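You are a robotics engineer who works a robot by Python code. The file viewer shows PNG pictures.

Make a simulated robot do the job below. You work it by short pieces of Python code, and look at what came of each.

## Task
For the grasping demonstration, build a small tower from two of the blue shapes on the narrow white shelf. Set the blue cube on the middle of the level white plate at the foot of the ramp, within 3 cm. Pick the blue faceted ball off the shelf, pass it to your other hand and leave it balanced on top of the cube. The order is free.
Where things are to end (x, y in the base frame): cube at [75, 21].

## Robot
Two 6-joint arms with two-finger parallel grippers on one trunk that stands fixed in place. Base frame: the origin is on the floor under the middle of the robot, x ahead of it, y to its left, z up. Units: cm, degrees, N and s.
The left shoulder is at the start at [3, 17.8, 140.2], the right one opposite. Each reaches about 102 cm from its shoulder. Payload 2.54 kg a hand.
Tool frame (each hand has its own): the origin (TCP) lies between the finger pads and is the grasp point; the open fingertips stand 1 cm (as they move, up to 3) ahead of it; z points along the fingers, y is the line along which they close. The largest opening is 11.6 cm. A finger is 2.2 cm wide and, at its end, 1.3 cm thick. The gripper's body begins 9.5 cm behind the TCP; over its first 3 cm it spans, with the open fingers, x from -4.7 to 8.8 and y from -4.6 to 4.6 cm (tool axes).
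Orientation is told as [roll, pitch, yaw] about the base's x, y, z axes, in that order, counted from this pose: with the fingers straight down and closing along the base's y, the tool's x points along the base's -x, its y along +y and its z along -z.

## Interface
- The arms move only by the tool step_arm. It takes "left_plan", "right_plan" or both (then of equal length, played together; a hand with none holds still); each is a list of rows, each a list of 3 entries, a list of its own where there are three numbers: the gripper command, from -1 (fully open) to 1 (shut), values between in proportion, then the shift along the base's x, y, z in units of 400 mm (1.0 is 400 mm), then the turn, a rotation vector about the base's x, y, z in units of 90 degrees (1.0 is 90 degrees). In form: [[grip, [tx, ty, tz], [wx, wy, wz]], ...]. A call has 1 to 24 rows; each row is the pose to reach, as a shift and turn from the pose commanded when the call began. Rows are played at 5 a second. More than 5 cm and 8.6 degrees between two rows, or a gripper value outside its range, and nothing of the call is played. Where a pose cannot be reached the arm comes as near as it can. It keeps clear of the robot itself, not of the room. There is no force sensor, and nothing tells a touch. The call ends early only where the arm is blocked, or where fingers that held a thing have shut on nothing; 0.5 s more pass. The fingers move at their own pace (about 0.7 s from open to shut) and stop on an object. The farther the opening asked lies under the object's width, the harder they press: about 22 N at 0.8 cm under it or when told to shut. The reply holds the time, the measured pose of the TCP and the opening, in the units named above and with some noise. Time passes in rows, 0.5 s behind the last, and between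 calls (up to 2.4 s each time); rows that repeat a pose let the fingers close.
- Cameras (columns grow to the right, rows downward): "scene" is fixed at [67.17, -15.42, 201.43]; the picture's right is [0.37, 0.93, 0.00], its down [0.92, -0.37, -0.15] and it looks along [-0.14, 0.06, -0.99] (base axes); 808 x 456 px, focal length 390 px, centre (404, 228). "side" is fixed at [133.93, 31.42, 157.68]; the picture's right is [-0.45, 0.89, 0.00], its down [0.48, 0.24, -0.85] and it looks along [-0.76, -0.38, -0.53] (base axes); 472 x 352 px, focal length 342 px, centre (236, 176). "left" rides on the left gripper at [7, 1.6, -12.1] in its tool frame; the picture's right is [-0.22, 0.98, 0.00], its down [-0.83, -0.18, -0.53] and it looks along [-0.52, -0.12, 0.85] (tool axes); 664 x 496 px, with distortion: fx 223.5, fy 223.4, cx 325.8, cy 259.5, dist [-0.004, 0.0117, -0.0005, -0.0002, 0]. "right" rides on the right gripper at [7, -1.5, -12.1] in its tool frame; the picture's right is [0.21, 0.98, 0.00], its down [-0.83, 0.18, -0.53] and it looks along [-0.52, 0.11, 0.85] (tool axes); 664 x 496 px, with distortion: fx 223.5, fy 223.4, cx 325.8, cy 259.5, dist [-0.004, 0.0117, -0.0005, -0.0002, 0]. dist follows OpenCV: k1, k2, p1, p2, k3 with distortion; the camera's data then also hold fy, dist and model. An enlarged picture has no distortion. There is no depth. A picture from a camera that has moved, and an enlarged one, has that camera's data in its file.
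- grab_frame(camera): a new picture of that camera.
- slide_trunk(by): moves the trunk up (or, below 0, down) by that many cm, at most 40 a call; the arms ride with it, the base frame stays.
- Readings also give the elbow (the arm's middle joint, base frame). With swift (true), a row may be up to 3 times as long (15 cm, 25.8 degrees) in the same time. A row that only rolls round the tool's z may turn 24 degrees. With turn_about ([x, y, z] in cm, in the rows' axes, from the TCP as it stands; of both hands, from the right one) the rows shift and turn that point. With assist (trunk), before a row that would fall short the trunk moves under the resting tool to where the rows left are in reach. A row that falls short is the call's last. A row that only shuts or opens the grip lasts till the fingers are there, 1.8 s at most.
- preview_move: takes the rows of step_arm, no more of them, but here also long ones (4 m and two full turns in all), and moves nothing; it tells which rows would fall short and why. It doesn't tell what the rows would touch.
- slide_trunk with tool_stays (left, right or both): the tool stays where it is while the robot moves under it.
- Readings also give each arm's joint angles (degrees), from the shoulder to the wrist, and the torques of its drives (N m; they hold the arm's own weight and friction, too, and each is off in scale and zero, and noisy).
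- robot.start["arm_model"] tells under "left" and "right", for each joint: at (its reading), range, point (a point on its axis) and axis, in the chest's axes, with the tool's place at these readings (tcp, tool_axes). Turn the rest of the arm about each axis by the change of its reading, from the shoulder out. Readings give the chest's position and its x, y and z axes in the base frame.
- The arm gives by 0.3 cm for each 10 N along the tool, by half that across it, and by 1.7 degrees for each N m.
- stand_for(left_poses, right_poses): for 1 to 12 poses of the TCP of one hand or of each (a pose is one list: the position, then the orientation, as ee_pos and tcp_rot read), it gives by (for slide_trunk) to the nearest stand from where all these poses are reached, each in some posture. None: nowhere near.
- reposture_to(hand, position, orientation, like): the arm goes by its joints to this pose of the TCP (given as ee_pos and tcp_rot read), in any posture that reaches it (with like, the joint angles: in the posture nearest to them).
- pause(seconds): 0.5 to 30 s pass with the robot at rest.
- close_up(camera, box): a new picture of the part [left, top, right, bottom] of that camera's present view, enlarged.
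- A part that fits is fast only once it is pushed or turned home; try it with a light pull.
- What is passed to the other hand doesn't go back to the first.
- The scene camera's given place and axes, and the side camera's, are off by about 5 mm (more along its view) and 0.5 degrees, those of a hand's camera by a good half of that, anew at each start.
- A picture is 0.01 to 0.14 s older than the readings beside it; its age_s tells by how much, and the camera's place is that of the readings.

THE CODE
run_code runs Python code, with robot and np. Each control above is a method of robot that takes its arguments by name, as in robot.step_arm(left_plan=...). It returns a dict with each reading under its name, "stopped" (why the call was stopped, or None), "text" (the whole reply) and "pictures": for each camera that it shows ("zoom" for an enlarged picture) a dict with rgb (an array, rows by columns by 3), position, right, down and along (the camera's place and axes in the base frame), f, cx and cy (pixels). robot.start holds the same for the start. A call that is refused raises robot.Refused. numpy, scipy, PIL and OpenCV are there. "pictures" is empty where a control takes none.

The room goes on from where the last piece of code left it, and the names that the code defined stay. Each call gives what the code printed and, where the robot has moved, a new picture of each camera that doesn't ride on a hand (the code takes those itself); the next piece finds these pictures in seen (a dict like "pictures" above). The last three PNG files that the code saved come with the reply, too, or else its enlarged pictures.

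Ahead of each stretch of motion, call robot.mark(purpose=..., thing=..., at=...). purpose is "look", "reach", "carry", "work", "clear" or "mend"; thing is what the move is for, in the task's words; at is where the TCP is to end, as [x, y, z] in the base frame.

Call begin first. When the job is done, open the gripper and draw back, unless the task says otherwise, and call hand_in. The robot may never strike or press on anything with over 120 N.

Request:
begin()

```text
The code runs in /workdir/runs/start0.
clock: 0.0
left_ee_pos: [51.48, 9.46, 142.91]
left_tcp_rot: [0.0, 0.0, 0.0]
left_gripper_width: 11.59
left_joint angles: [-9.8, 11.4, 0.0, 102.7, 0.0, 89.9, 9.7]
left_joint torques: [0.14, -15.92, 2.04, -11.01, 0.07, -0.01, -0.02]
left_elbow: [9.85, 16.33, 174.91]
right_ee_pos: [35.39, -24.66, 135.74]
right_tcp_rot: [0.0, 0.1, -0.1]
right_gripper_width: 11.61
right_joint angles: [12.0, -10.5, 0.0, 116.7, 0.0, 89.9, -12.0]
right_joint torques: [-0.95, -9.61, 0.12, -10.88, -0.04, 0.09, 0.0]
right_elbow: [-3.3, -16.3, 175.15]
trunk travel left (down, up): [-45.0, 9.0]
chest position: [0.24, -0.04, 140.14]
chest axes: [[1.0, -0.0002, -0.002], [0.0002, 1.0, 0.0003], [0.002, -0.0003, 1.0]]
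at 0 s; pictures: scene, side
```

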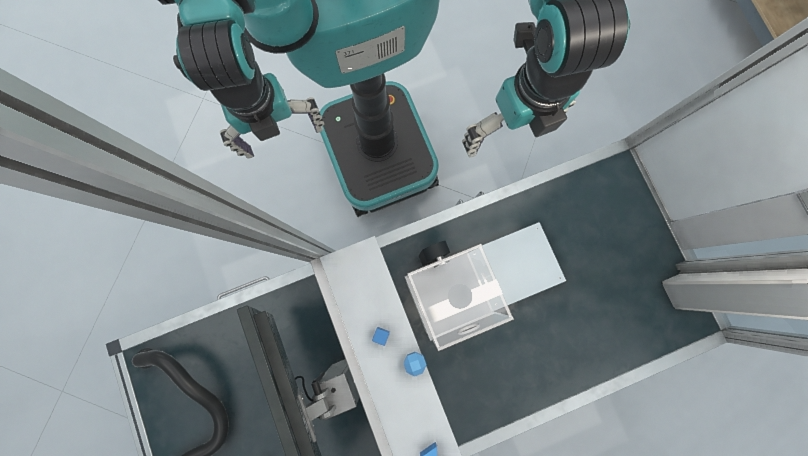

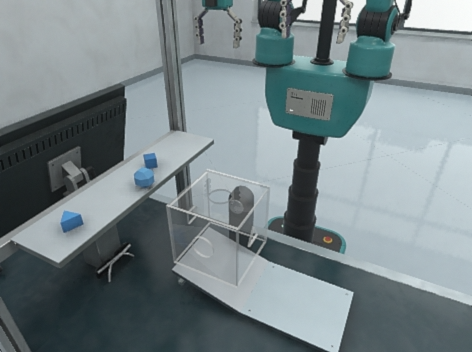

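```python
from PIL import Image
import json
print(robot.start.keys())
print(robot.start['arm_model'])
for k,v in robot.start['pictures'].items():
    print(k,{a:b for a,b in v.items() if a!='rgb'})
def save(p,name):
    Image.fromarray(np.asarray(p['rgb']).astype(np.uint8)).save(name)
z1=robot.close_up(camera='scene',box=[350,310,450,390])['pictures']['zoom']
z2=robot.close_up(camera='side',box=[110,135,190,200])['pictures']['zoom']
z3=robot.close_up(camera='scene',box=[380,200,600,370])['pictures']['zoom']
for z,n in((z1,'a'),(z2,'b'),(z3,'c')):
    save(z,n+'.png'); print(z['rgb'].shape,{a:b for a,b in z.items() if a!='rgb'})
```

```text
dict_keys(['stopped', 'text', 'clock', 'left_ee_pos', 'left_tcp_rot', 'left_gripper_width', 'left_joint angles', 'left_joint torques', 'left_elbow', 'right_ee_pos', 'right_tcp_rot', 'right_gripper_width', 'right_joint angles', 'right_joint torques', 'right_elbow', 'trunk travel left (down, up)', 'chest position', 'chest axes', 'pictures', 'arm_model'])
{'left': {'at': [-9.77, 11.38, 0.0, 102.74, 0.01, 89.9, 9.74], 'range': [[-129.0, 129.0], [-52.0, 84.0], [0.0, 0.0], [28.0, 167.0], [-164.0, 164.0], [-115.0, 115.0], [-172.0, 172.0]], 'point': [[2.75, 17.85, -16.24], [2.72, 17.86, 0.13], [4.76, 17.5, 10.54], [9.52, 16.68, 34.81], [40.91, 11.28, 27.68], [50.76, 9.58, 27.7], [50.79, 9.58, 21.2]], 'axis': [[-0.002, 0.0003, 1.0], [0.0, 0.0, 0.0], [0.0, 0.0, 0.0], [0.0, 0.0, 0.0], [-0.9855, 0.1697, -0.002], [0.1697, 0.9855, -0.0002], [-0.0038, 0.0009, 1.0]], 'slides': [False, False, False, False, False, False, False], 'tcp': [50.86, 9.56, 3.2], 'tool_axes': [[-1.0, 0.0005, -0.0038], [0.0005, 1.0, -0.0009], [0.0038, -0.0009, -1.0]]}, 'right': {'at': [12.02, -10.46, 0.0, 116.72, 0.01, 89.94, -12.01], 'range': [[-129.0, 129.0], [-52.0, 84.0], [0.0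, 0.0], [28.0, 167.0], [-164.0, 164.0], [-115.0, 115.0], [-172.0, 172.0]], 'point': [[2.75, -17.77, -16.23], [2.72, -17.77, 0.14], [0.81, -17.36, 10.57], [-3.63, -16.42, 34.9], [24.91, -22.5, 20.29], [34.69, -24.58, 20.31], [34.71, -24.58, 13.81]], 'axis': [[0.002, -0.0003, -1.0], [0.0, 0.0, 0.0], [0.0, 0.0, 0.0], [0.0, 0.0, 0.0], [0.9781, -0.2082, 0.002], [0.2082, 0.9781, 0.0003], [0.0031, -0.0004, -1.0]], 'slides': [False, False, False, False, False, False, False], 'tcp': [34.77, -24.59, -4.19], 'tool_axes': [[-1.0, 0.0002, -0.0031], [0.0002, 1.0, -0.0004], [0.0031, -0.0004, -1.0]]}}
scene {'position': array([ 67.17, -15.42, 201.43]), 'right': array([0.3741, 0.9274, 0.    ]), 'down': array([ 0.9163, -0.3697, -0.1541]), 'along': array([-0.1429,  0.0577, -0.988 ]), 'f': 390.1, 'cx': 404.0, 'cy': 228.0, 'age_s': 0.037}
right {'position': array([ 28.48, -26.35, 147.61]), 'right': array([-0.2134,  0.977 ,  0.0015]), 'down': array([0.8268, 0.1798, 0.5331]), 'along': array([ 0.5205,  0.1149, -0.8461]), 'f': 223.5, 'cx': 325.8, 'cy': 259.5, 'fy': 223.4, 'dist': array([-0.004 ,  0.0117, -0.0005, -0.0002,  0.    ]), 'model': 'radial', 'age_s': 0.047}
left {'position': array([ 44.46,  10.99, 155.16]), 'right': array([ 2.168e-01,  9.762e-01, -8.000e-04]), 'down': array([ 0.8258, -0.183 ,  0.5334]), 'along': array([ 0.5206, -0.1164, -0.8459]), 'f': 223.5, 'cx': 325.8, 'cy': 259.5, 'fy': 223.4, 'dist': array([-0.004 ,  0.0117, -0.0005, -0.0002,  0.    ]), 'model': 'radial', 'age_s': 0.048}
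side {'position': array([133.93,  31.42, 157.68]), 'right': array([-0.4494,  0.8933,  0.    ]), 'down': array([ 0.4758,  0.2394, -0.8463]), 'along': array([-0.756 , -0.3804, -0.5327]), 'f': 341.5, 'cx': 236.0, 'cy': 176.0, 'age_s': 0.052}
(456, 808, 3) {'position': array([ 67.17, -15.42, 201.43]), 'right': array([0.3741, 0.9274, 0.    ]), 'down': array([ 0.9163, -0.3697, -0.1541]), 'along': array([-0.1429,  0.0577, -0.988 ]), 'f': 2223.6, 'cx': 426.8, 'cy': -467.4, 'age_s': 0.037}
(352, 472, 3) {'position': array([133.93,  31.42, 157.68]), 'right': array([-0.4494,  0.8933,  0.    ]), 'down': array([ 0.4758,  0.2394, -0.8463]), 'along': array([-0.756 , -0.3804, -0.5327]), 'f': 1849.6, 'cx': 701.7, 'cy': 222.0, 'age_s': 0.052}
(456, 808, 3) {'position': array([ 67.17, -15.42, 201.43]), 'right': array([0.3741, 0.9274, 0.    ]), 'down': array([ 0.9163, -0.3697, -0.1541]), 'along': array([-0.1429,  0.0577, -0.988 ]), 'f': 1046.4, 'cx': 173.3, 'cy': 75.1, 'age_s': 0.037}
at 0 s; pictures: a.png, b.png, c.png
```

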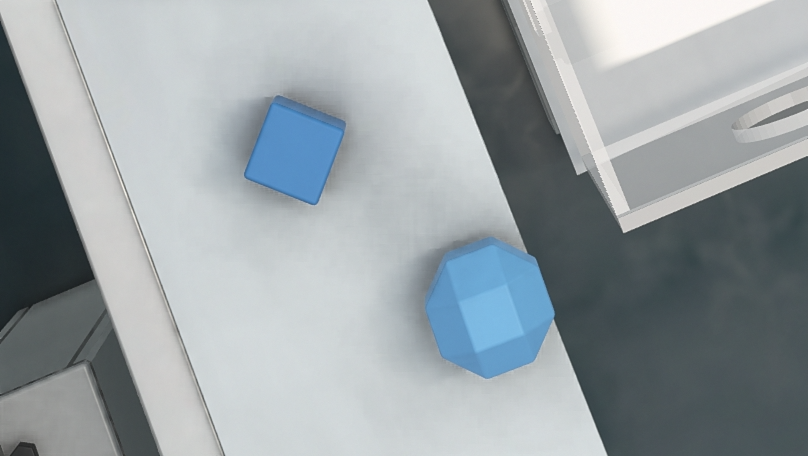

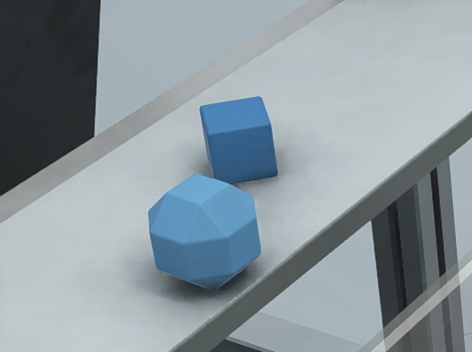

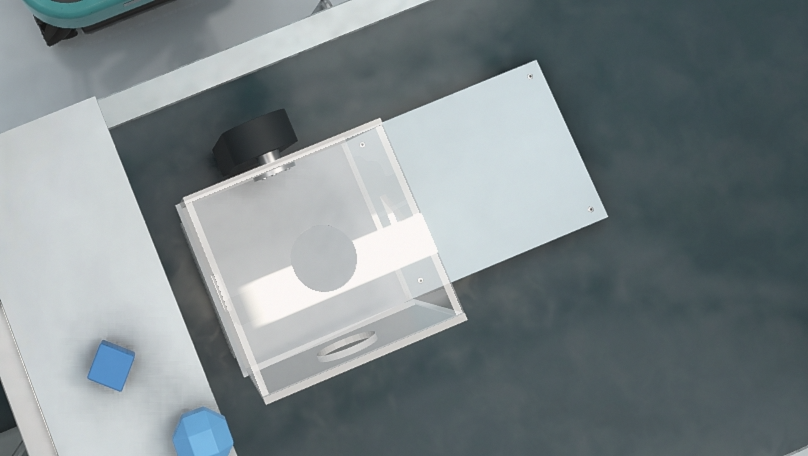

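```python
z4=robot.close_up(camera='side',box=[150,160,380,352])['pictures']['zoom']
save(z4,'a.png');print({a:b for a,b in z4.items() if a!='rgb'})
save(robot.start['pictures']['left'],'b.png')
save(robot.start['pictures']['right'],'c.png')
```

```text
{'position': array([133.93,  31.42, 157.68]), 'right': array([-0.4494,  0.8933,  0.    ]), 'down': array([ 0.4758,  0.2394, -0.8463]), 'along': array([-0.756 , -0.3804, -0.5327]), 'f': 626.2, 'cx': 182.8, 'cy': 29.3, 'age_s': 0.052}
at 0 s; pictures: a.png, b.png, c.png
```

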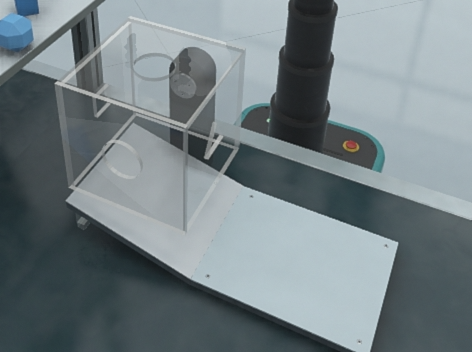

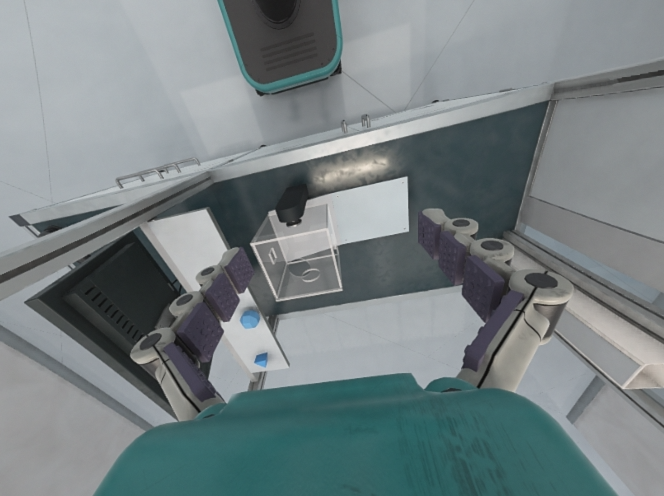

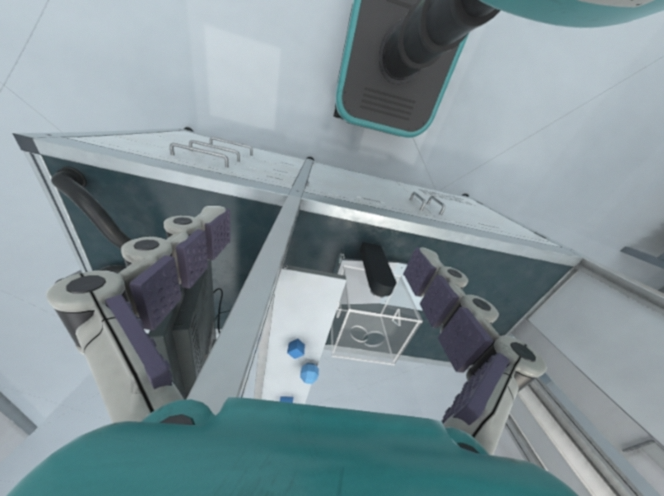

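```python
import cv2
def ray(p,u,v):
    if 'dist' in p and p.get('dist') is not None:
        K=np.array([[p['f'],0,p['cx']],[0,p.get('fy',p['f']),p['cy']],[0,0,1]])
        x,y=cv2.undistortPoints(np.array([[[u,v]]],float),K,np.array(p['dist']))[0,0]
    else:
        x=(u-p['cx'])/p['f']; y=(v-p['cy'])/p['f']
    d=np.array(p['along'])+x*np.array(p['right'])+y*np.array(p['down'])
    return np.array(p['position'],float),d/np.linalg.norm(d)
def tri(*obs):
    A=np.zeros((3,3));b=np.zeros(3);rs=[]
    for p,u,v in obs:
        o,d=ray(p,u,v);M=np.eye(3)-np.outer(d,d);A+=M;b+=M@o;rs.append((o,d))
    X=np.linalg.solve(A,b)
    return X.round(2),[round(float(np.linalg.norm(np.cross(X-o,d))),2) for o,d in rs]
def onz(p,u,v,z):
    o,d=ray(p,u,v);return (o+d*(z-o[2])/d[2]).round(2)
def proj(p,X):
    X=np.atleast_2d(np.array(X,float))-p['position']
    c=np.stack([X@p['right'],X@p['down'],X@p['along']],1)
    if 'dist' in p and p.get('dist') is not None:
        K=np.array([[p['f'],0,p['cx']],[0,p.get('fy',p['f']),p['cy']],[0,0,1]])
        return cv2.projectPoints(c,np.zeros(3),np.zeros(3),K,np.array(p['dist']))[0][:,0]
    return np.stack([c[:,0]/c[:,2]*p['f']+p['cx'],c[:,1]/c[:,2]*p['f']+p['cy']],1)
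S=robot.start['pictures']['scene'];D=robot.start['pictures']['side'];L0=robot.start['pictures']['left'];R0=robot.start['pictures']['right']
# cube top corners: scene z1: (274,103),(345,127),(317,206),(244,177); side z2: (200,106),(262,96),(271,125),(207,136)
print('cube')
print(tri((z1,274,103),(z2,200,106)),tri((z1,274,103),(z2,262,96)))
print(tri((z1,345,127),(z2,262,96)),tri((z1,345,127),(z2,271,125)))
print(tri((z1,317,206),(z2,271,125)),tri((z1,317,206),(z2,207,136)))
print(tri((z1,244,177),(z2,207,136)),tri((z1,244,177),(z2,200,106)))
print('plate')
print(tri((z3,537,60),(z4,398,242)))
print(tri((z3,531,76),(z4,386,245)))
print(tri((z3,591,210),(z4,359,341)))
print(tri((z3,420,280),(z4,208,276)))
print(tri((z3,362,145),(z4,252,196)))
print('box top')
print(tri((z3,381,119),(z4,245,50)))
print(tri((z3,467,320),(z4,186,128)))
print(tri((z3,266,403),(z4,56,82)))
print(tri((z3,182,198),(z4,130,17)))
print('shelf')
print(tri((S,375,237),(D,214,140)))
print('ball',tri((z1,490,308),(z2,204,231)))
```

```text
cube
(array([ 73.58, -24.88, 114.51]), [1.21, 1.21]) (array([ 72.61, -23.72, 114.86]), [0.25, 0.25])
(array([ 74.49, -21.67, 116.26]), [0.02, 0.02]) (array([ 74.5 , -21.62, 114.71]), [0.17, 0.17])
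(array([ 75.82, -22.42, 115.24]), [1.67, 1.67]) (array([ 76.77, -23.64, 114.75]), [0.21, 0.21])
(array([ 74.76, -25.84, 113.18]), [0.41, 0.41]) (array([ 74.72, -25.77, 114.84]), [0.24, 0.24])
plate
(array([63.89, 31.97, 80.8 ]), [0.23, 0.23])
(array([65.35, 30.47, 80.9 ]), [0.23, 0.23])
(array([81.99, 30.39, 80.69]), [0.27, 0.27])
(array([81.86,  8.98, 80.6 ]), [0.22, 0.22])
(array([65.3 ,  9.06, 80.83]), [0.32, 0.32])
box top
(array([ 64.24,   6.04, 107.81]), [0.18, 0.18])
(array([ 83.13,   5.96, 107.98]), [0.29, 0.29])
(array([ 82.95, -13.06, 108.29]), [0.26, 0.26])
(array([ 64.03, -13.15, 107.97]), [0.28, 0.28])
shelf
(array([ 53.44, -16.93, 111.63]), [0.33, 0.33])
ball (array([ 82.72, -19.02, 114.15]), [0.21, 0.21])
at 0 s; pictures: none, as the robot has not moved
```

```python
z5=robot.close_up(camera='side',box=[0,0,236,176])['pictures']['zoom']
z6=robot.close_up(camera='side',box=[0,110,236,286])['pictures']['zoom']
z7=robot.close_up(camera='scene',box=[150,200,550,456])['pictures']['zoom']
def big(p,name,s=2):
    im=Image.fromarray(np.asarray(p['rgb']).astype(np.uint8));im.resize((im.width*s,im.height*s),Image.LANCZOS).save(name)
big(z5,'a.png');big(z6,'b.png');big(z7,'c.png')
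```

```text
at 0 s; pictures: a.png, b.png, c.png
```

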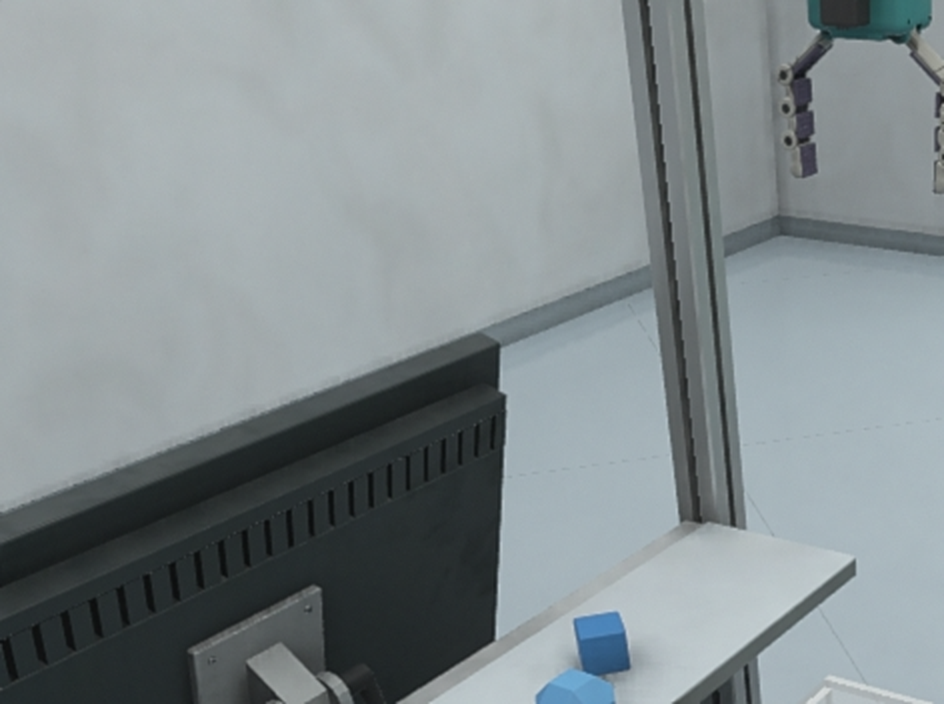

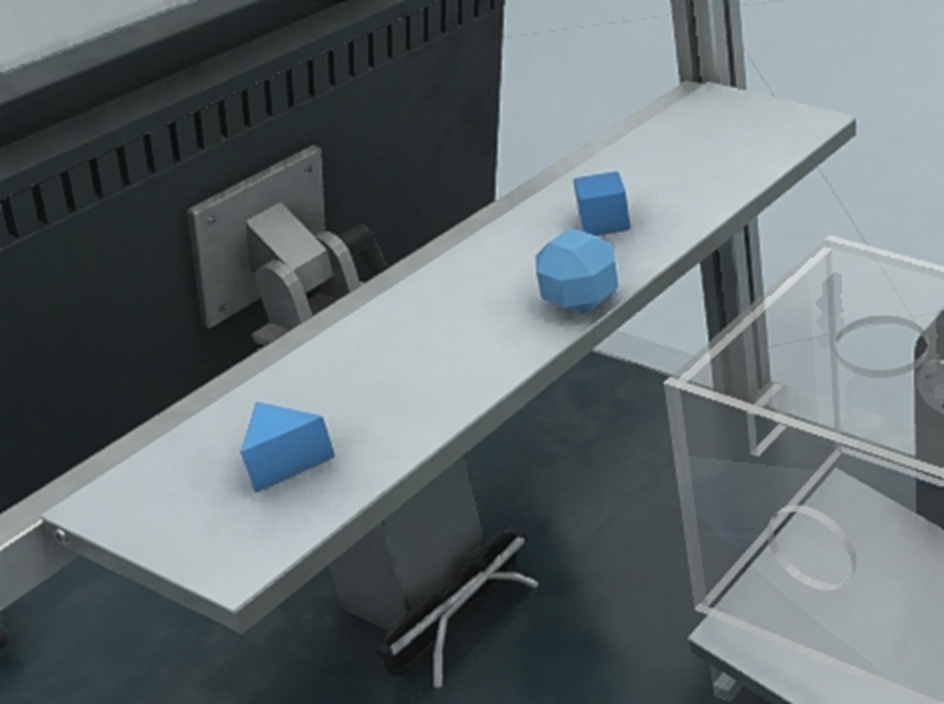

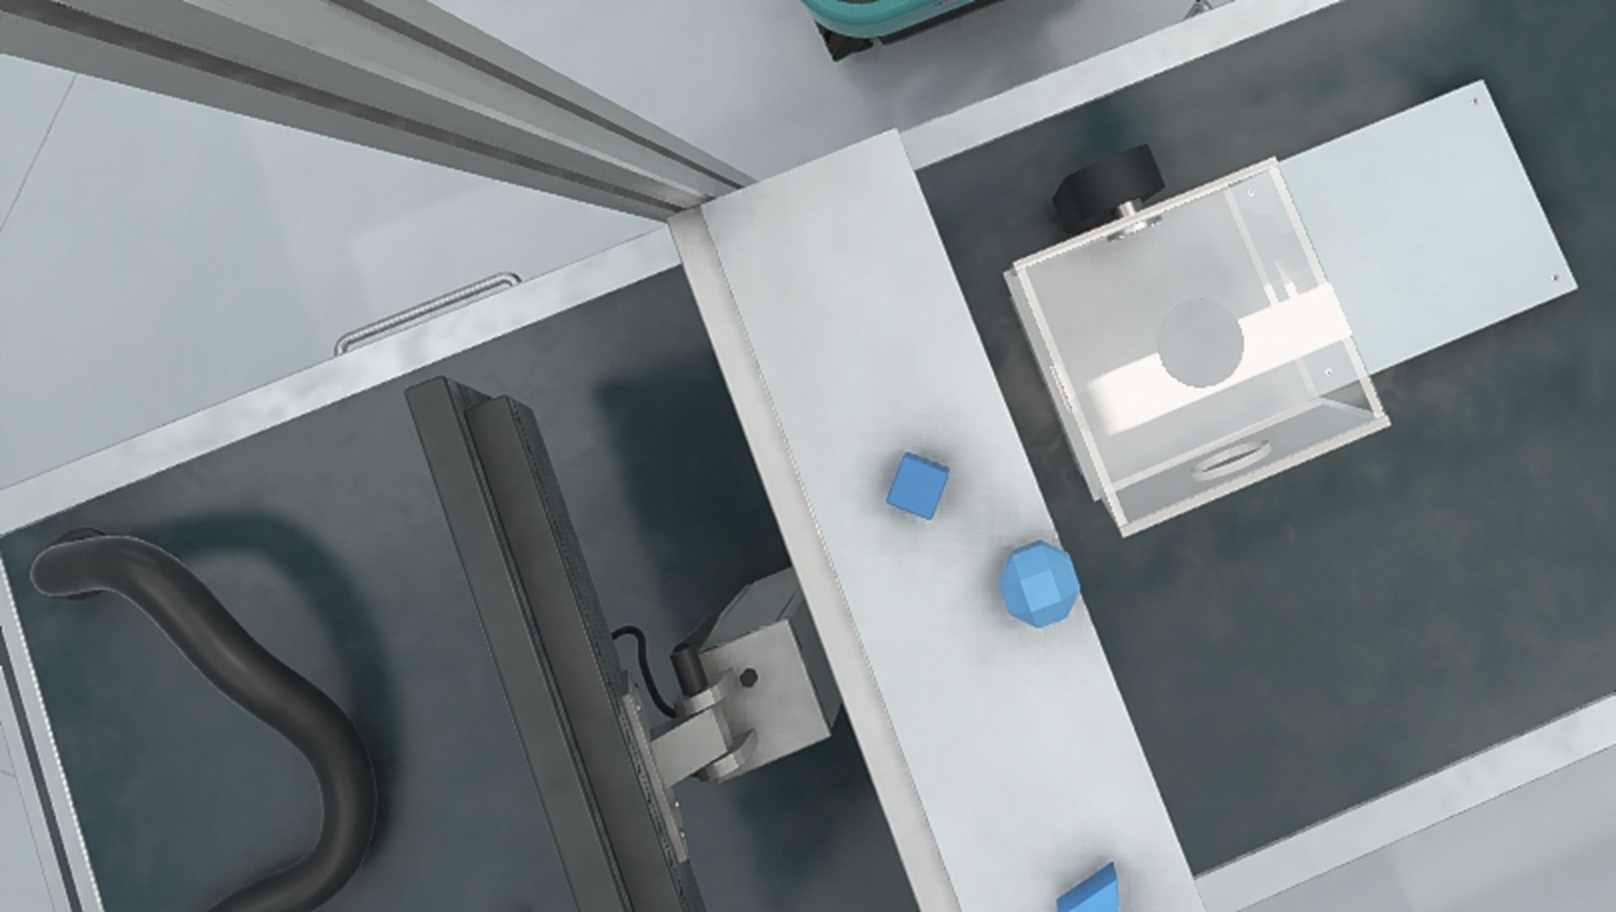

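```python
def enh(p,name,box,s=5):
    im=np.asarray(p['rgb']).astype(np.float32)[box[1]:box[3],box[0]:box[2]]
    m=(im[...,2]-im[...,0])>40
    g=im.mean(2); lo,hi=np.percentile(g[m],[1,99.5])
    g=np.clip((g-lo+10)/(hi-lo+20),0,1)*255
    g=cv2.resize(g,None,fx=s,fy=s,interpolation=cv2.INTER_CUBIC)
    Image.fromarray(np.clip(g,0,255).astype(np.uint8)).save(name)
def avg(cam,box,n=6):
    ps=[robot.close_up(camera=cam,box=box)['pictures']['zoom'] for i in range(n)]
    p=dict(ps[0]);p['rgb']=np.mean([q['rgb'] for q in ps],0);return p
b1=avg('scene',[385,344,445,384],3);b2=avg('side',[124,162,164,192],3)
uv=proj(R0,[82.7,-19,114.2])[0];print(uv)
b3=avg('right',[int(uv[0])-40,int(uv[1])-40,int(uv[0])+30,int(uv[1])+20],3)
for b,n in((b1,'a'),(b2,'b'),(b3,'c')):
    print(b['rgb'].shape,{a:c for a,c in b.items() if a!='rgb'})
    enh(b,n+'.png',[0,0,b['rgb'].shape[1],b['rgb'].shape[0]],2)
```

```text
[308.49460271 369.81573229]
(456, 808, 3) {'position': array([ 67.17, -15.42, 201.43]), 'right': array([0.3741, 0.9274, 0.    ]), 'down': array([ 0.9163, -0.3697, -0.1541]), 'along': array([-0.1429,  0.0577, -0.988 ]), 'f': 4447.3, 'cx': 278.6, 'cy': -1322.4, 'age_s': 0.037}
(352, 472, 3) {'position': array([133.93,  31.42, 157.68]), 'right': array([-0.4494,  0.8933,  0.    ]), 'down': array([ 0.4758,  0.2394, -0.8463]), 'along': array([-0.756 , -0.3804, -0.5327]), 'f': 4007.4, 'cx': 1315.5, 'cy': 164.3, 'age_s': 0.052}
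(498, 664, 3) {'position': array([ 28.48, -26.35, 147.61]), 'right': array([-0.2134,  0.977 ,  0.0015]), 'down': array([0.8268, 0.1798, 0.5331]), 'along': array([ 0.5205,  0.1149, -0.8461]), 'f': 1851.5, 'cx': 520.9, 'cy': -576.6, 'age_s': 0.047}
at 0 s; pictures: a.png, b.png, c.png
```

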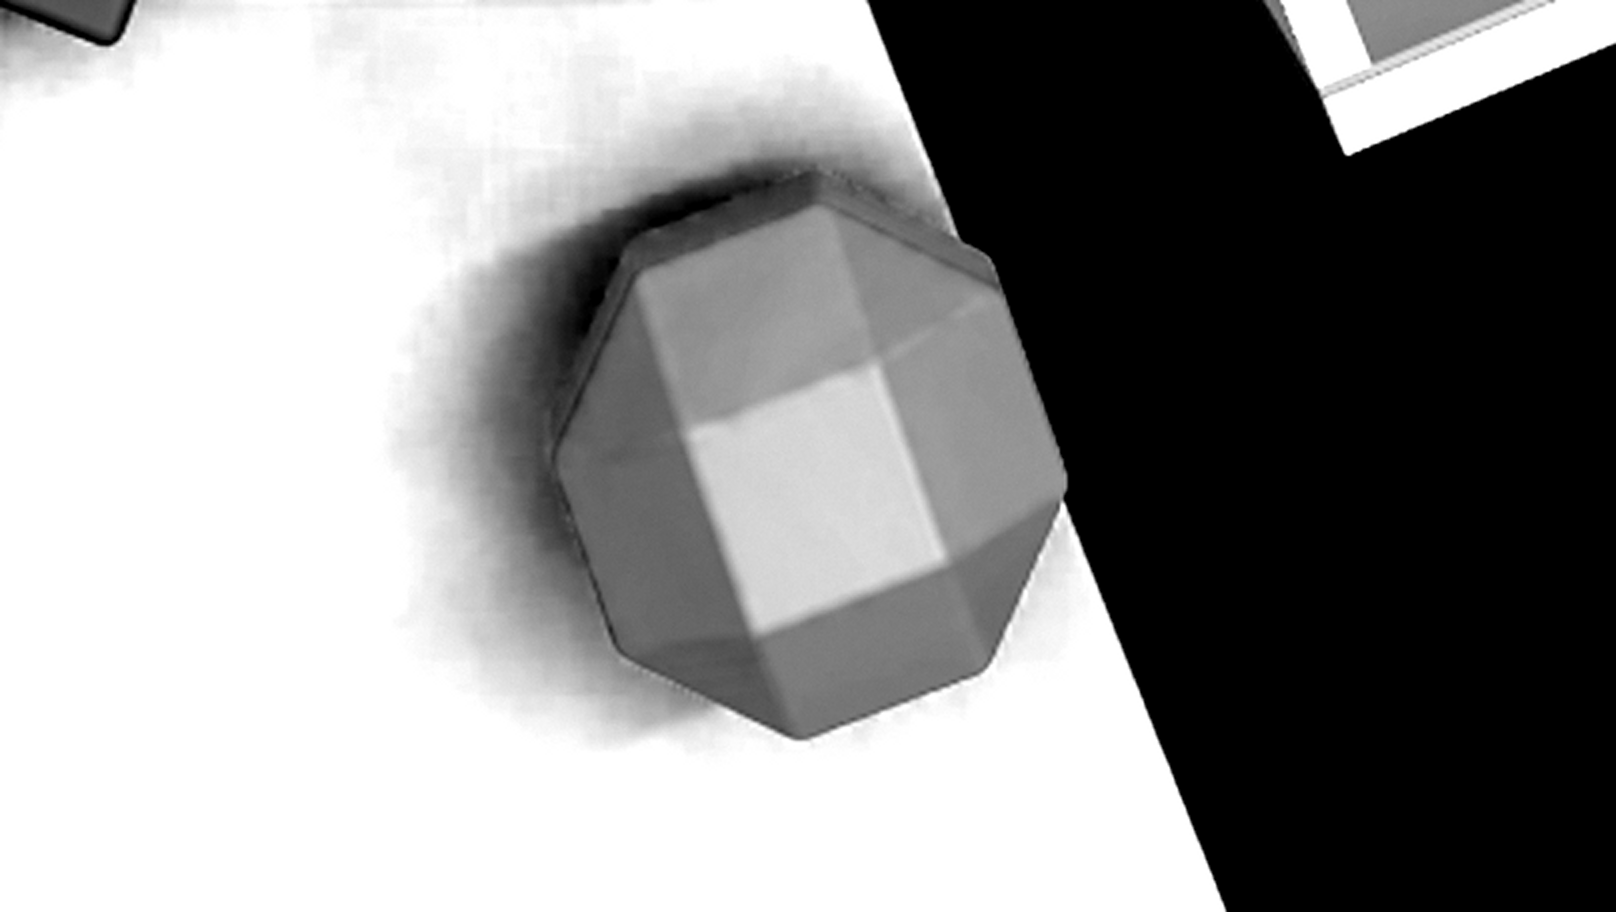

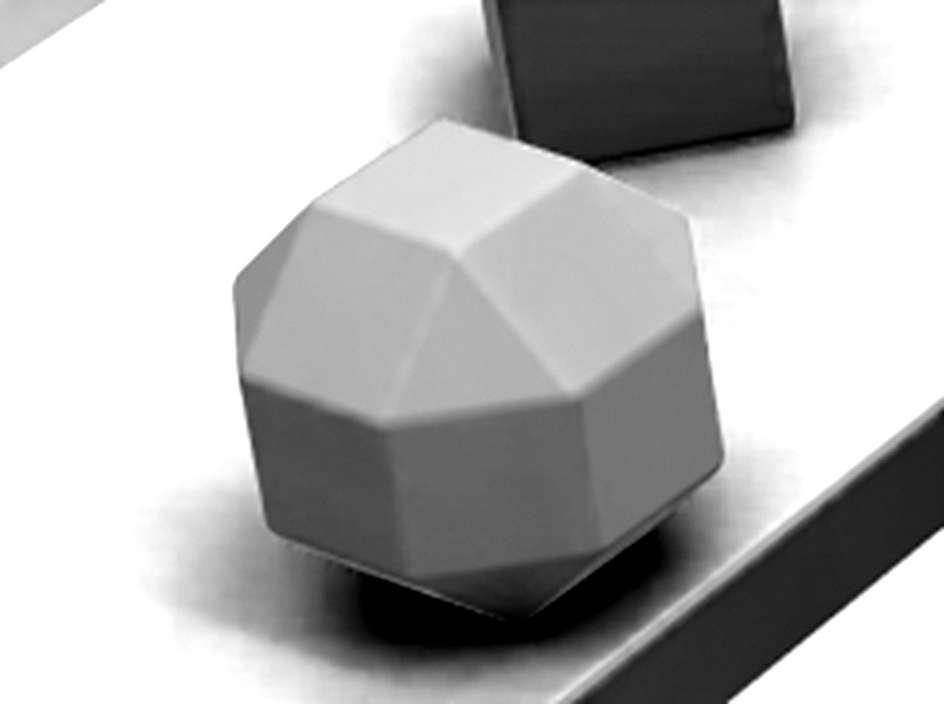

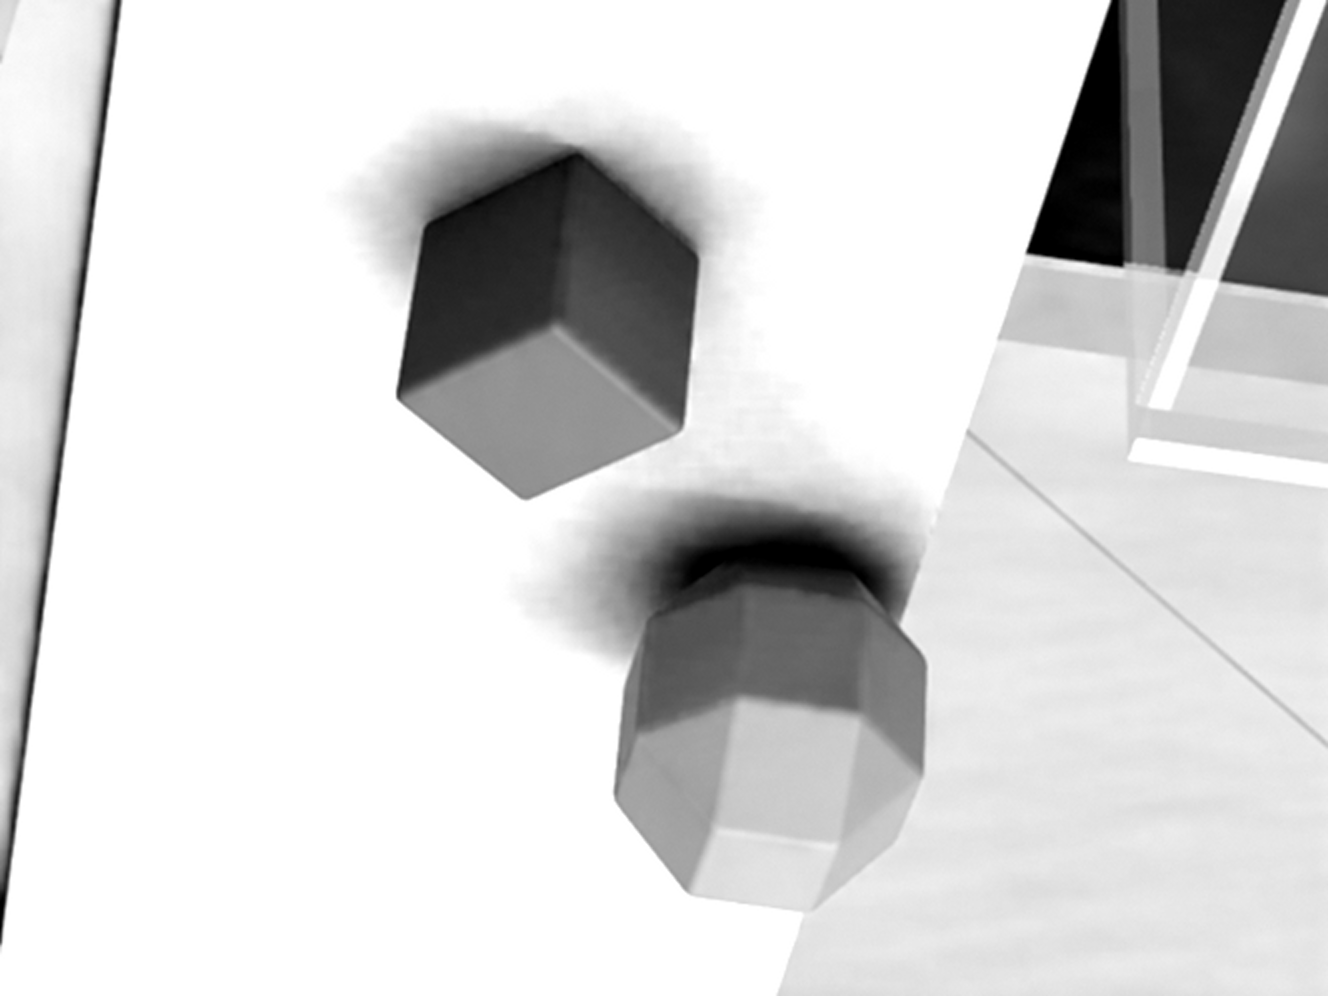

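```python
uv=proj(L0,[73.6,20,80.7])[0];print(uv)
l1=robot.close_up(camera='left',box=[240,165,420,310])['pictures']['zoom']
uv=proj(L0,[82.7,-19,114.2])[0];print(uv)
l2=robot.close_up(camera='left',box=[int(uv[0])-40,int(uv[1])-35,int(uv[0])+40,int(uv[1])+25])['pictures']['zoom']
r1=robot.close_up(camera='right',box=[260,240,440,375])['pictures']['zoom']
big(l1,'a.png');big(l2,'b.png');big(r1,'c.png')
```

```text
[369.76977886 209.36754836]
[245.15087522 318.02250809]
at 0 s; pictures: a.png, b.png, c.png
```

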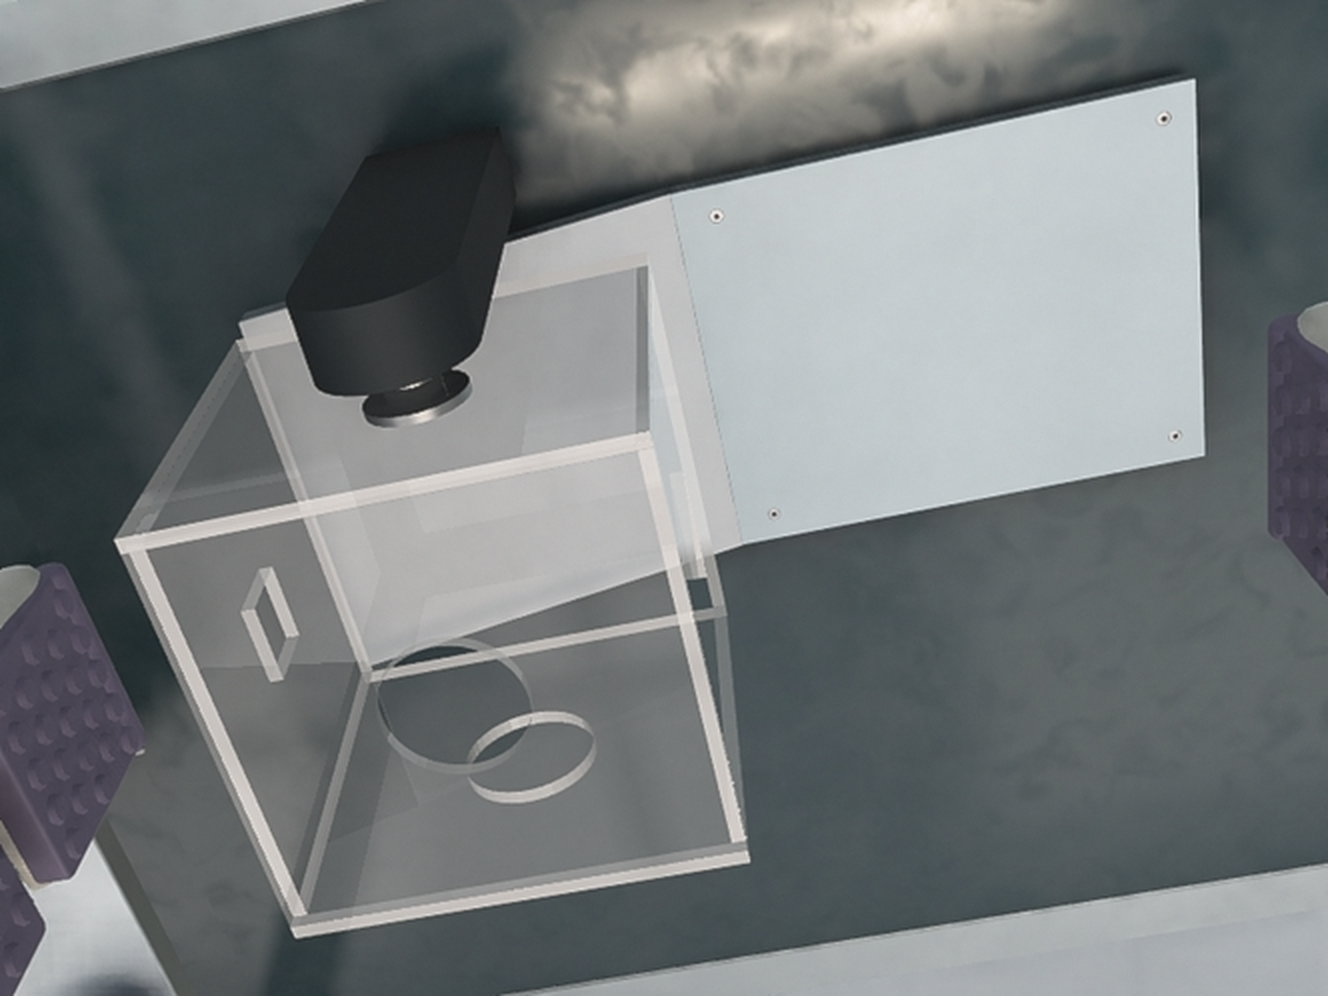

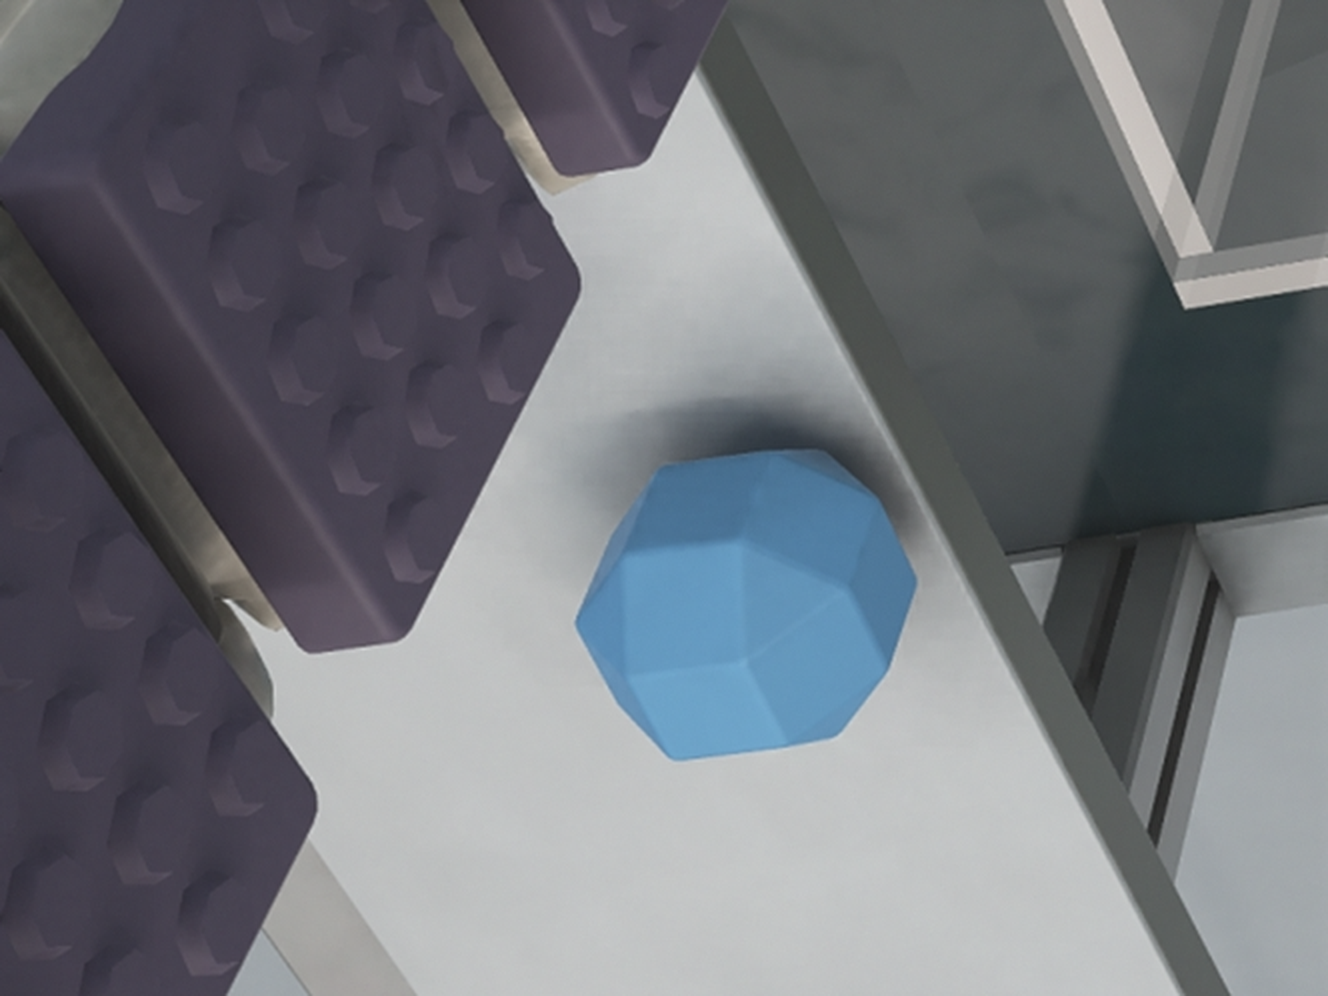

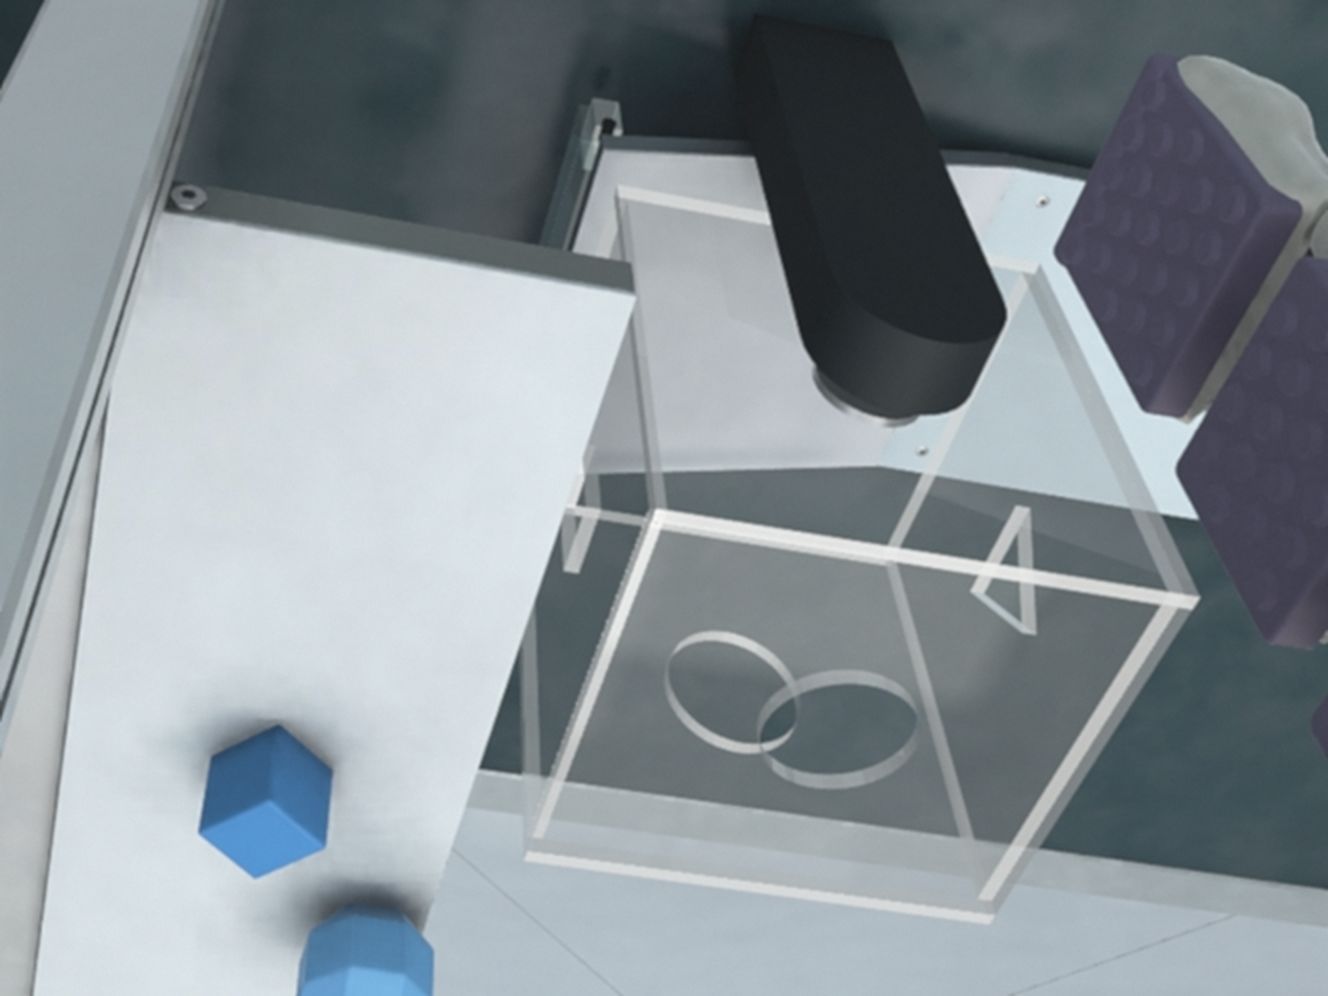

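```python
from scipy.optimize import least_squares
from scipy.spatial.transform import Rotation as Rot, Slerp
def corr(p,e):
    q=dict(p);M=np.stack([p['right'],p['down'],p['along']],1)
    q['position']=np.array(p['position'])+M@e[:3]
    M2=M@Rot.from_rotvec(np.radians(e[3:])).as_matrix()
    q['right'],q['down'],q['along']=M2.T;return q
cams=['scene','side','left','right']
for p in(S,z1,z3,z7,b1):p['cam']='scene'
for p in(D,z2,z4,z5,z6,b2):p['cam']='side'
for p in(L0,l1,l2):p['cam']='left'
for p in(R0,r1,b3):p['cam']='right'
h=lambda p,u,v:(p,u/2,v/2)
pts={'s1':[(z3,531,76),(z4,386,245),h(l1,1163.5,118.5)],
's2':[(z3,591,210),(z4,359,341),h(l1,1175,436)],
's3':[(z3,420,280),(z4,208,276),h(l1,774,514),h(r1,922,451)],
's4':[(z3,362,145),(z4,252,196),h(l1,716.5,216),h(r1,1043,201)],
't1':[(z3,381,119),(z4,245,50),h(l1,651,433),h(r1,1199,598)],
't2':[(z3,467,320),(z4,186,128),h(l1,750,861),h(r1,993,922)],
't3':[(z3,266,403),(z4,56,82),h(l1,296,938),h(r1,526,860)],
't4':[(z3,182,198),(z4,130,17),h(l1,115,541),h(r1,652,510)],
'sh':[h(z7,895,128),h(z6,856,119),h(r1,636,294)]}
# ball vertices: code 1=b, 2=a
ballobs=[]
for p,lst in((b1,[((-1,-1,2),686,432),((-1,1,2),877,363),((1,1,2),947,559),((1,-1,2),757,636),((-2,-1,1),636,275),((-2,1,1),825,203),((-1,2,1),1000,290),((1,2,1),1068,487),((2,1,1),988,670),((2,-1,1),798,742),((1,-2,1),619,654),((-1,-2,1),553,460)]),
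 (b2,[((-1,-1,2),441,117),((-1,1,2),585,163),((1,1,2),455,255),((1,-1,2),313,205),((2,-1,1),243,377),((2,1,1),386,426),((1,2,1),574,400),((-1,2,1),703,310),((2,-1,-1),268,532),((2,1,-1),410,578),((1,2,-1),600,552),((-1,2,-1),725,462)]),
 (b3,[((-2,-1,1),738,697),((-2,1,1),861,713),((-1,-1,2),717,829),((-1,1,2),838,846),((1,-1,2),690,894),((1,1,2),812,912)]),
 (l2,[((-2,-1,1),625,552),((-2,1,1),741,540),((-1,1,2),745,663),((-1,-1,2),628,675),((1,-1,2),674,761),((-1,2,1),848,588)])):
    for c,u,v in lst: ballobs.append((c,)+h(p,u,v))
cubeobs=[((-1,1,1),)+h(b3,555,325),((-1,-1,1),)+h(b3,397,398),((1,-1,1),)+h(b3,526,500),((1,1,1),)+h(b3,685,430),((-1,1,-1),)+h(b3,577,150),((-1,-1,-1),)+h(b3,424,226),((1,1,-1),)+h(b3,700,257),
((-1,1,1),z1,274,103),((1,1,1),z1,345,127),((1,-1,1),z1,317,206),((-1,-1,1),z1,244,177),((-1,1,1),z2,262,96),((1,1,1),z2,271,125),((1,-1,1),z2,207,136),((-1,-1,1),z2,200,106),((1,1,-1),z2,278,175)]
names=list(pts)
def unpack(x):
    E={c:x[6*i:6*i+6] for i,c in enumerate(cams)}
    P={n:x[24+3*i:27+3*i] for i,n in enumerate(names)}
    k=24+3*len(names);return E,P,x[k:k+6],x[k+6:k+11]
def res(x):
    E,P,B,C=unpack(x);r=[]
    for c in cams:
        s=np.array([.35,.35,.6,.35,.35,.35])*(1 if c in('scene','side') else .55);r+=list(E[c]/s)
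    f=lambda p,X,u,v:list((proj(corr(p,E[p['cam']]),X)[0]-[u,v])/max(1.0,p['f']/1500))
    for n in names:
        for p,u,v in pts[n]: r+=f(p,P[n],u,v)
    Rb=Rot.from_euler('z',B[3],degrees=True)
    for c,p,u,v in ballobs:
        r+=f(p,B[:3]+Rb.apply([np.sign(k)*(B[4] if abs(k)==2 else B[5]) for k in c]),u,v)
    Rc=Rot.from_euler('z',C[3],degrees=True)
    for c,p,u,v in cubeobs: r+=f(p,C[:3]+Rc.apply(np.array(c)*C[4]),u,v)
    for n in('s2','s3','s4'): r.append((P[n][2]-P['s1'][2])/.03)
    r.append((B[2]-B[4]-P['sh'][2])/.05);r.append((C[2]-C[4]-P['sh'][2])/.05)
    return np.array(r)
x0=np.concatenate([np.zeros(24)]+[tri(*pts[n])[0] for n in names]+[[82.7,-19,114.1,0,2.3,.95],[74.65,-23.7,113.3,47,1.5]])
sol=least_squares(res,x0);E,P,B,C=unpack(sol.x)
np.set_printoptions(precision=2,suppress=True,linewidth=150)
print(np.sqrt(np.mean(sol.fun**2)),np.abs(sol.fun).max());print(E);print(P);print(B,C)
cov=np.linalg.inv(sol.jac.T@sol.jac);print(np.sqrt(np.diag(cov))[-11:])
print('plate',np.mean([P[n] for n in('s1','s2','s3','s4')],0))
cz=lambda p:corr(p,E[p['cam']])
print('post',onz(cz(z7),668/2,219/2,P['sh'][2]),onz(cz(z7),735/2,192/2,P['sh'][2]),onz(cz(z6),681/2,83/2,P['sh'][2]),onz(cz(z6),722/2,86/2,P['sh'][2]))
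print('table',[onz(cz(S),u,v,79.5) for u,v in((627,140),(631,150),(720,330),(460,445),(380,240))])
```

```text
0.515376393418393 2.452131518088664
{'scene': array([ 0.14, -0.01,  0.13, -0.23,  0.51, -0.16]), 'side': array([-0.12,  0.17, -0.4 , -0.06, -0.03, -0.26]), 'left': array([-0.22,  0.07, -0.36,  0.07, -0.16, -0.08]), 'right': array([ 0.18, -0.05,  0.27,  0.06, -0.04, -0.06])}
{'s1': array([66.29, 30.9 , 81.69]), 's2': array([82.81, 30.86, 81.69]), 's3': array([82.78,  9.63, 81.68]), 's4': array([66.3 ,  9.65, 81.69]), 't1': array([ 65.04,   6.56, 108.34]), 't2': array([ 83.85,   6.53, 108.43]), 't3': array([ 83.75, -12.44, 108.54]), 't4': array([ 64.97, -12.57, 108.39]), 'sh': array([ 54.05, -16.42, 112.03])}
[ 83.43 -18.4  114.25  -2.14   2.22   0.93] [ 75.43 -23.1  113.49  47.43   1.44]
[0.23 0.17 0.24 0.3  0.01 0.01 0.21 0.17 0.24 0.39 0.01]
plate [74.54 20.26 81.69]
post [ 54.18 -32.09 112.03] [ 54.15 -27.51 112.03] [ 55.2  -31.79 112.03] [ 54.17 -28.59 112.03]
table [array([50.54, 71.67, 79.5 ]), array([54.1 , 71.34, 79.5 ]), array([115.67,  70.68,  79.5 ]), array([115.91, -16.04,  79.5 ]), array([ 51.19, -15.76,  79.5 ])]
at 0 s; pictures: none, as the robot has not moved
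```

```python
f1=robot.close_up(camera='side',box=[180,0,260,60])['pictures']['zoom'];f1['cam']='side'
f2=robot.close_up(camera='left',box=[380,190,620,400])['pictures']['zoom'];f2['cam']='left'
f3=robot.close_up(camera='left',box=[80,230,320,440])['pictures']['zoom'];f3['cam']='left'
big(f1,'a.png');big(f2,'b.png');big(f3,'c.png')
```

```text
at 0 s; pictures: a.png, b.png, c.png
```

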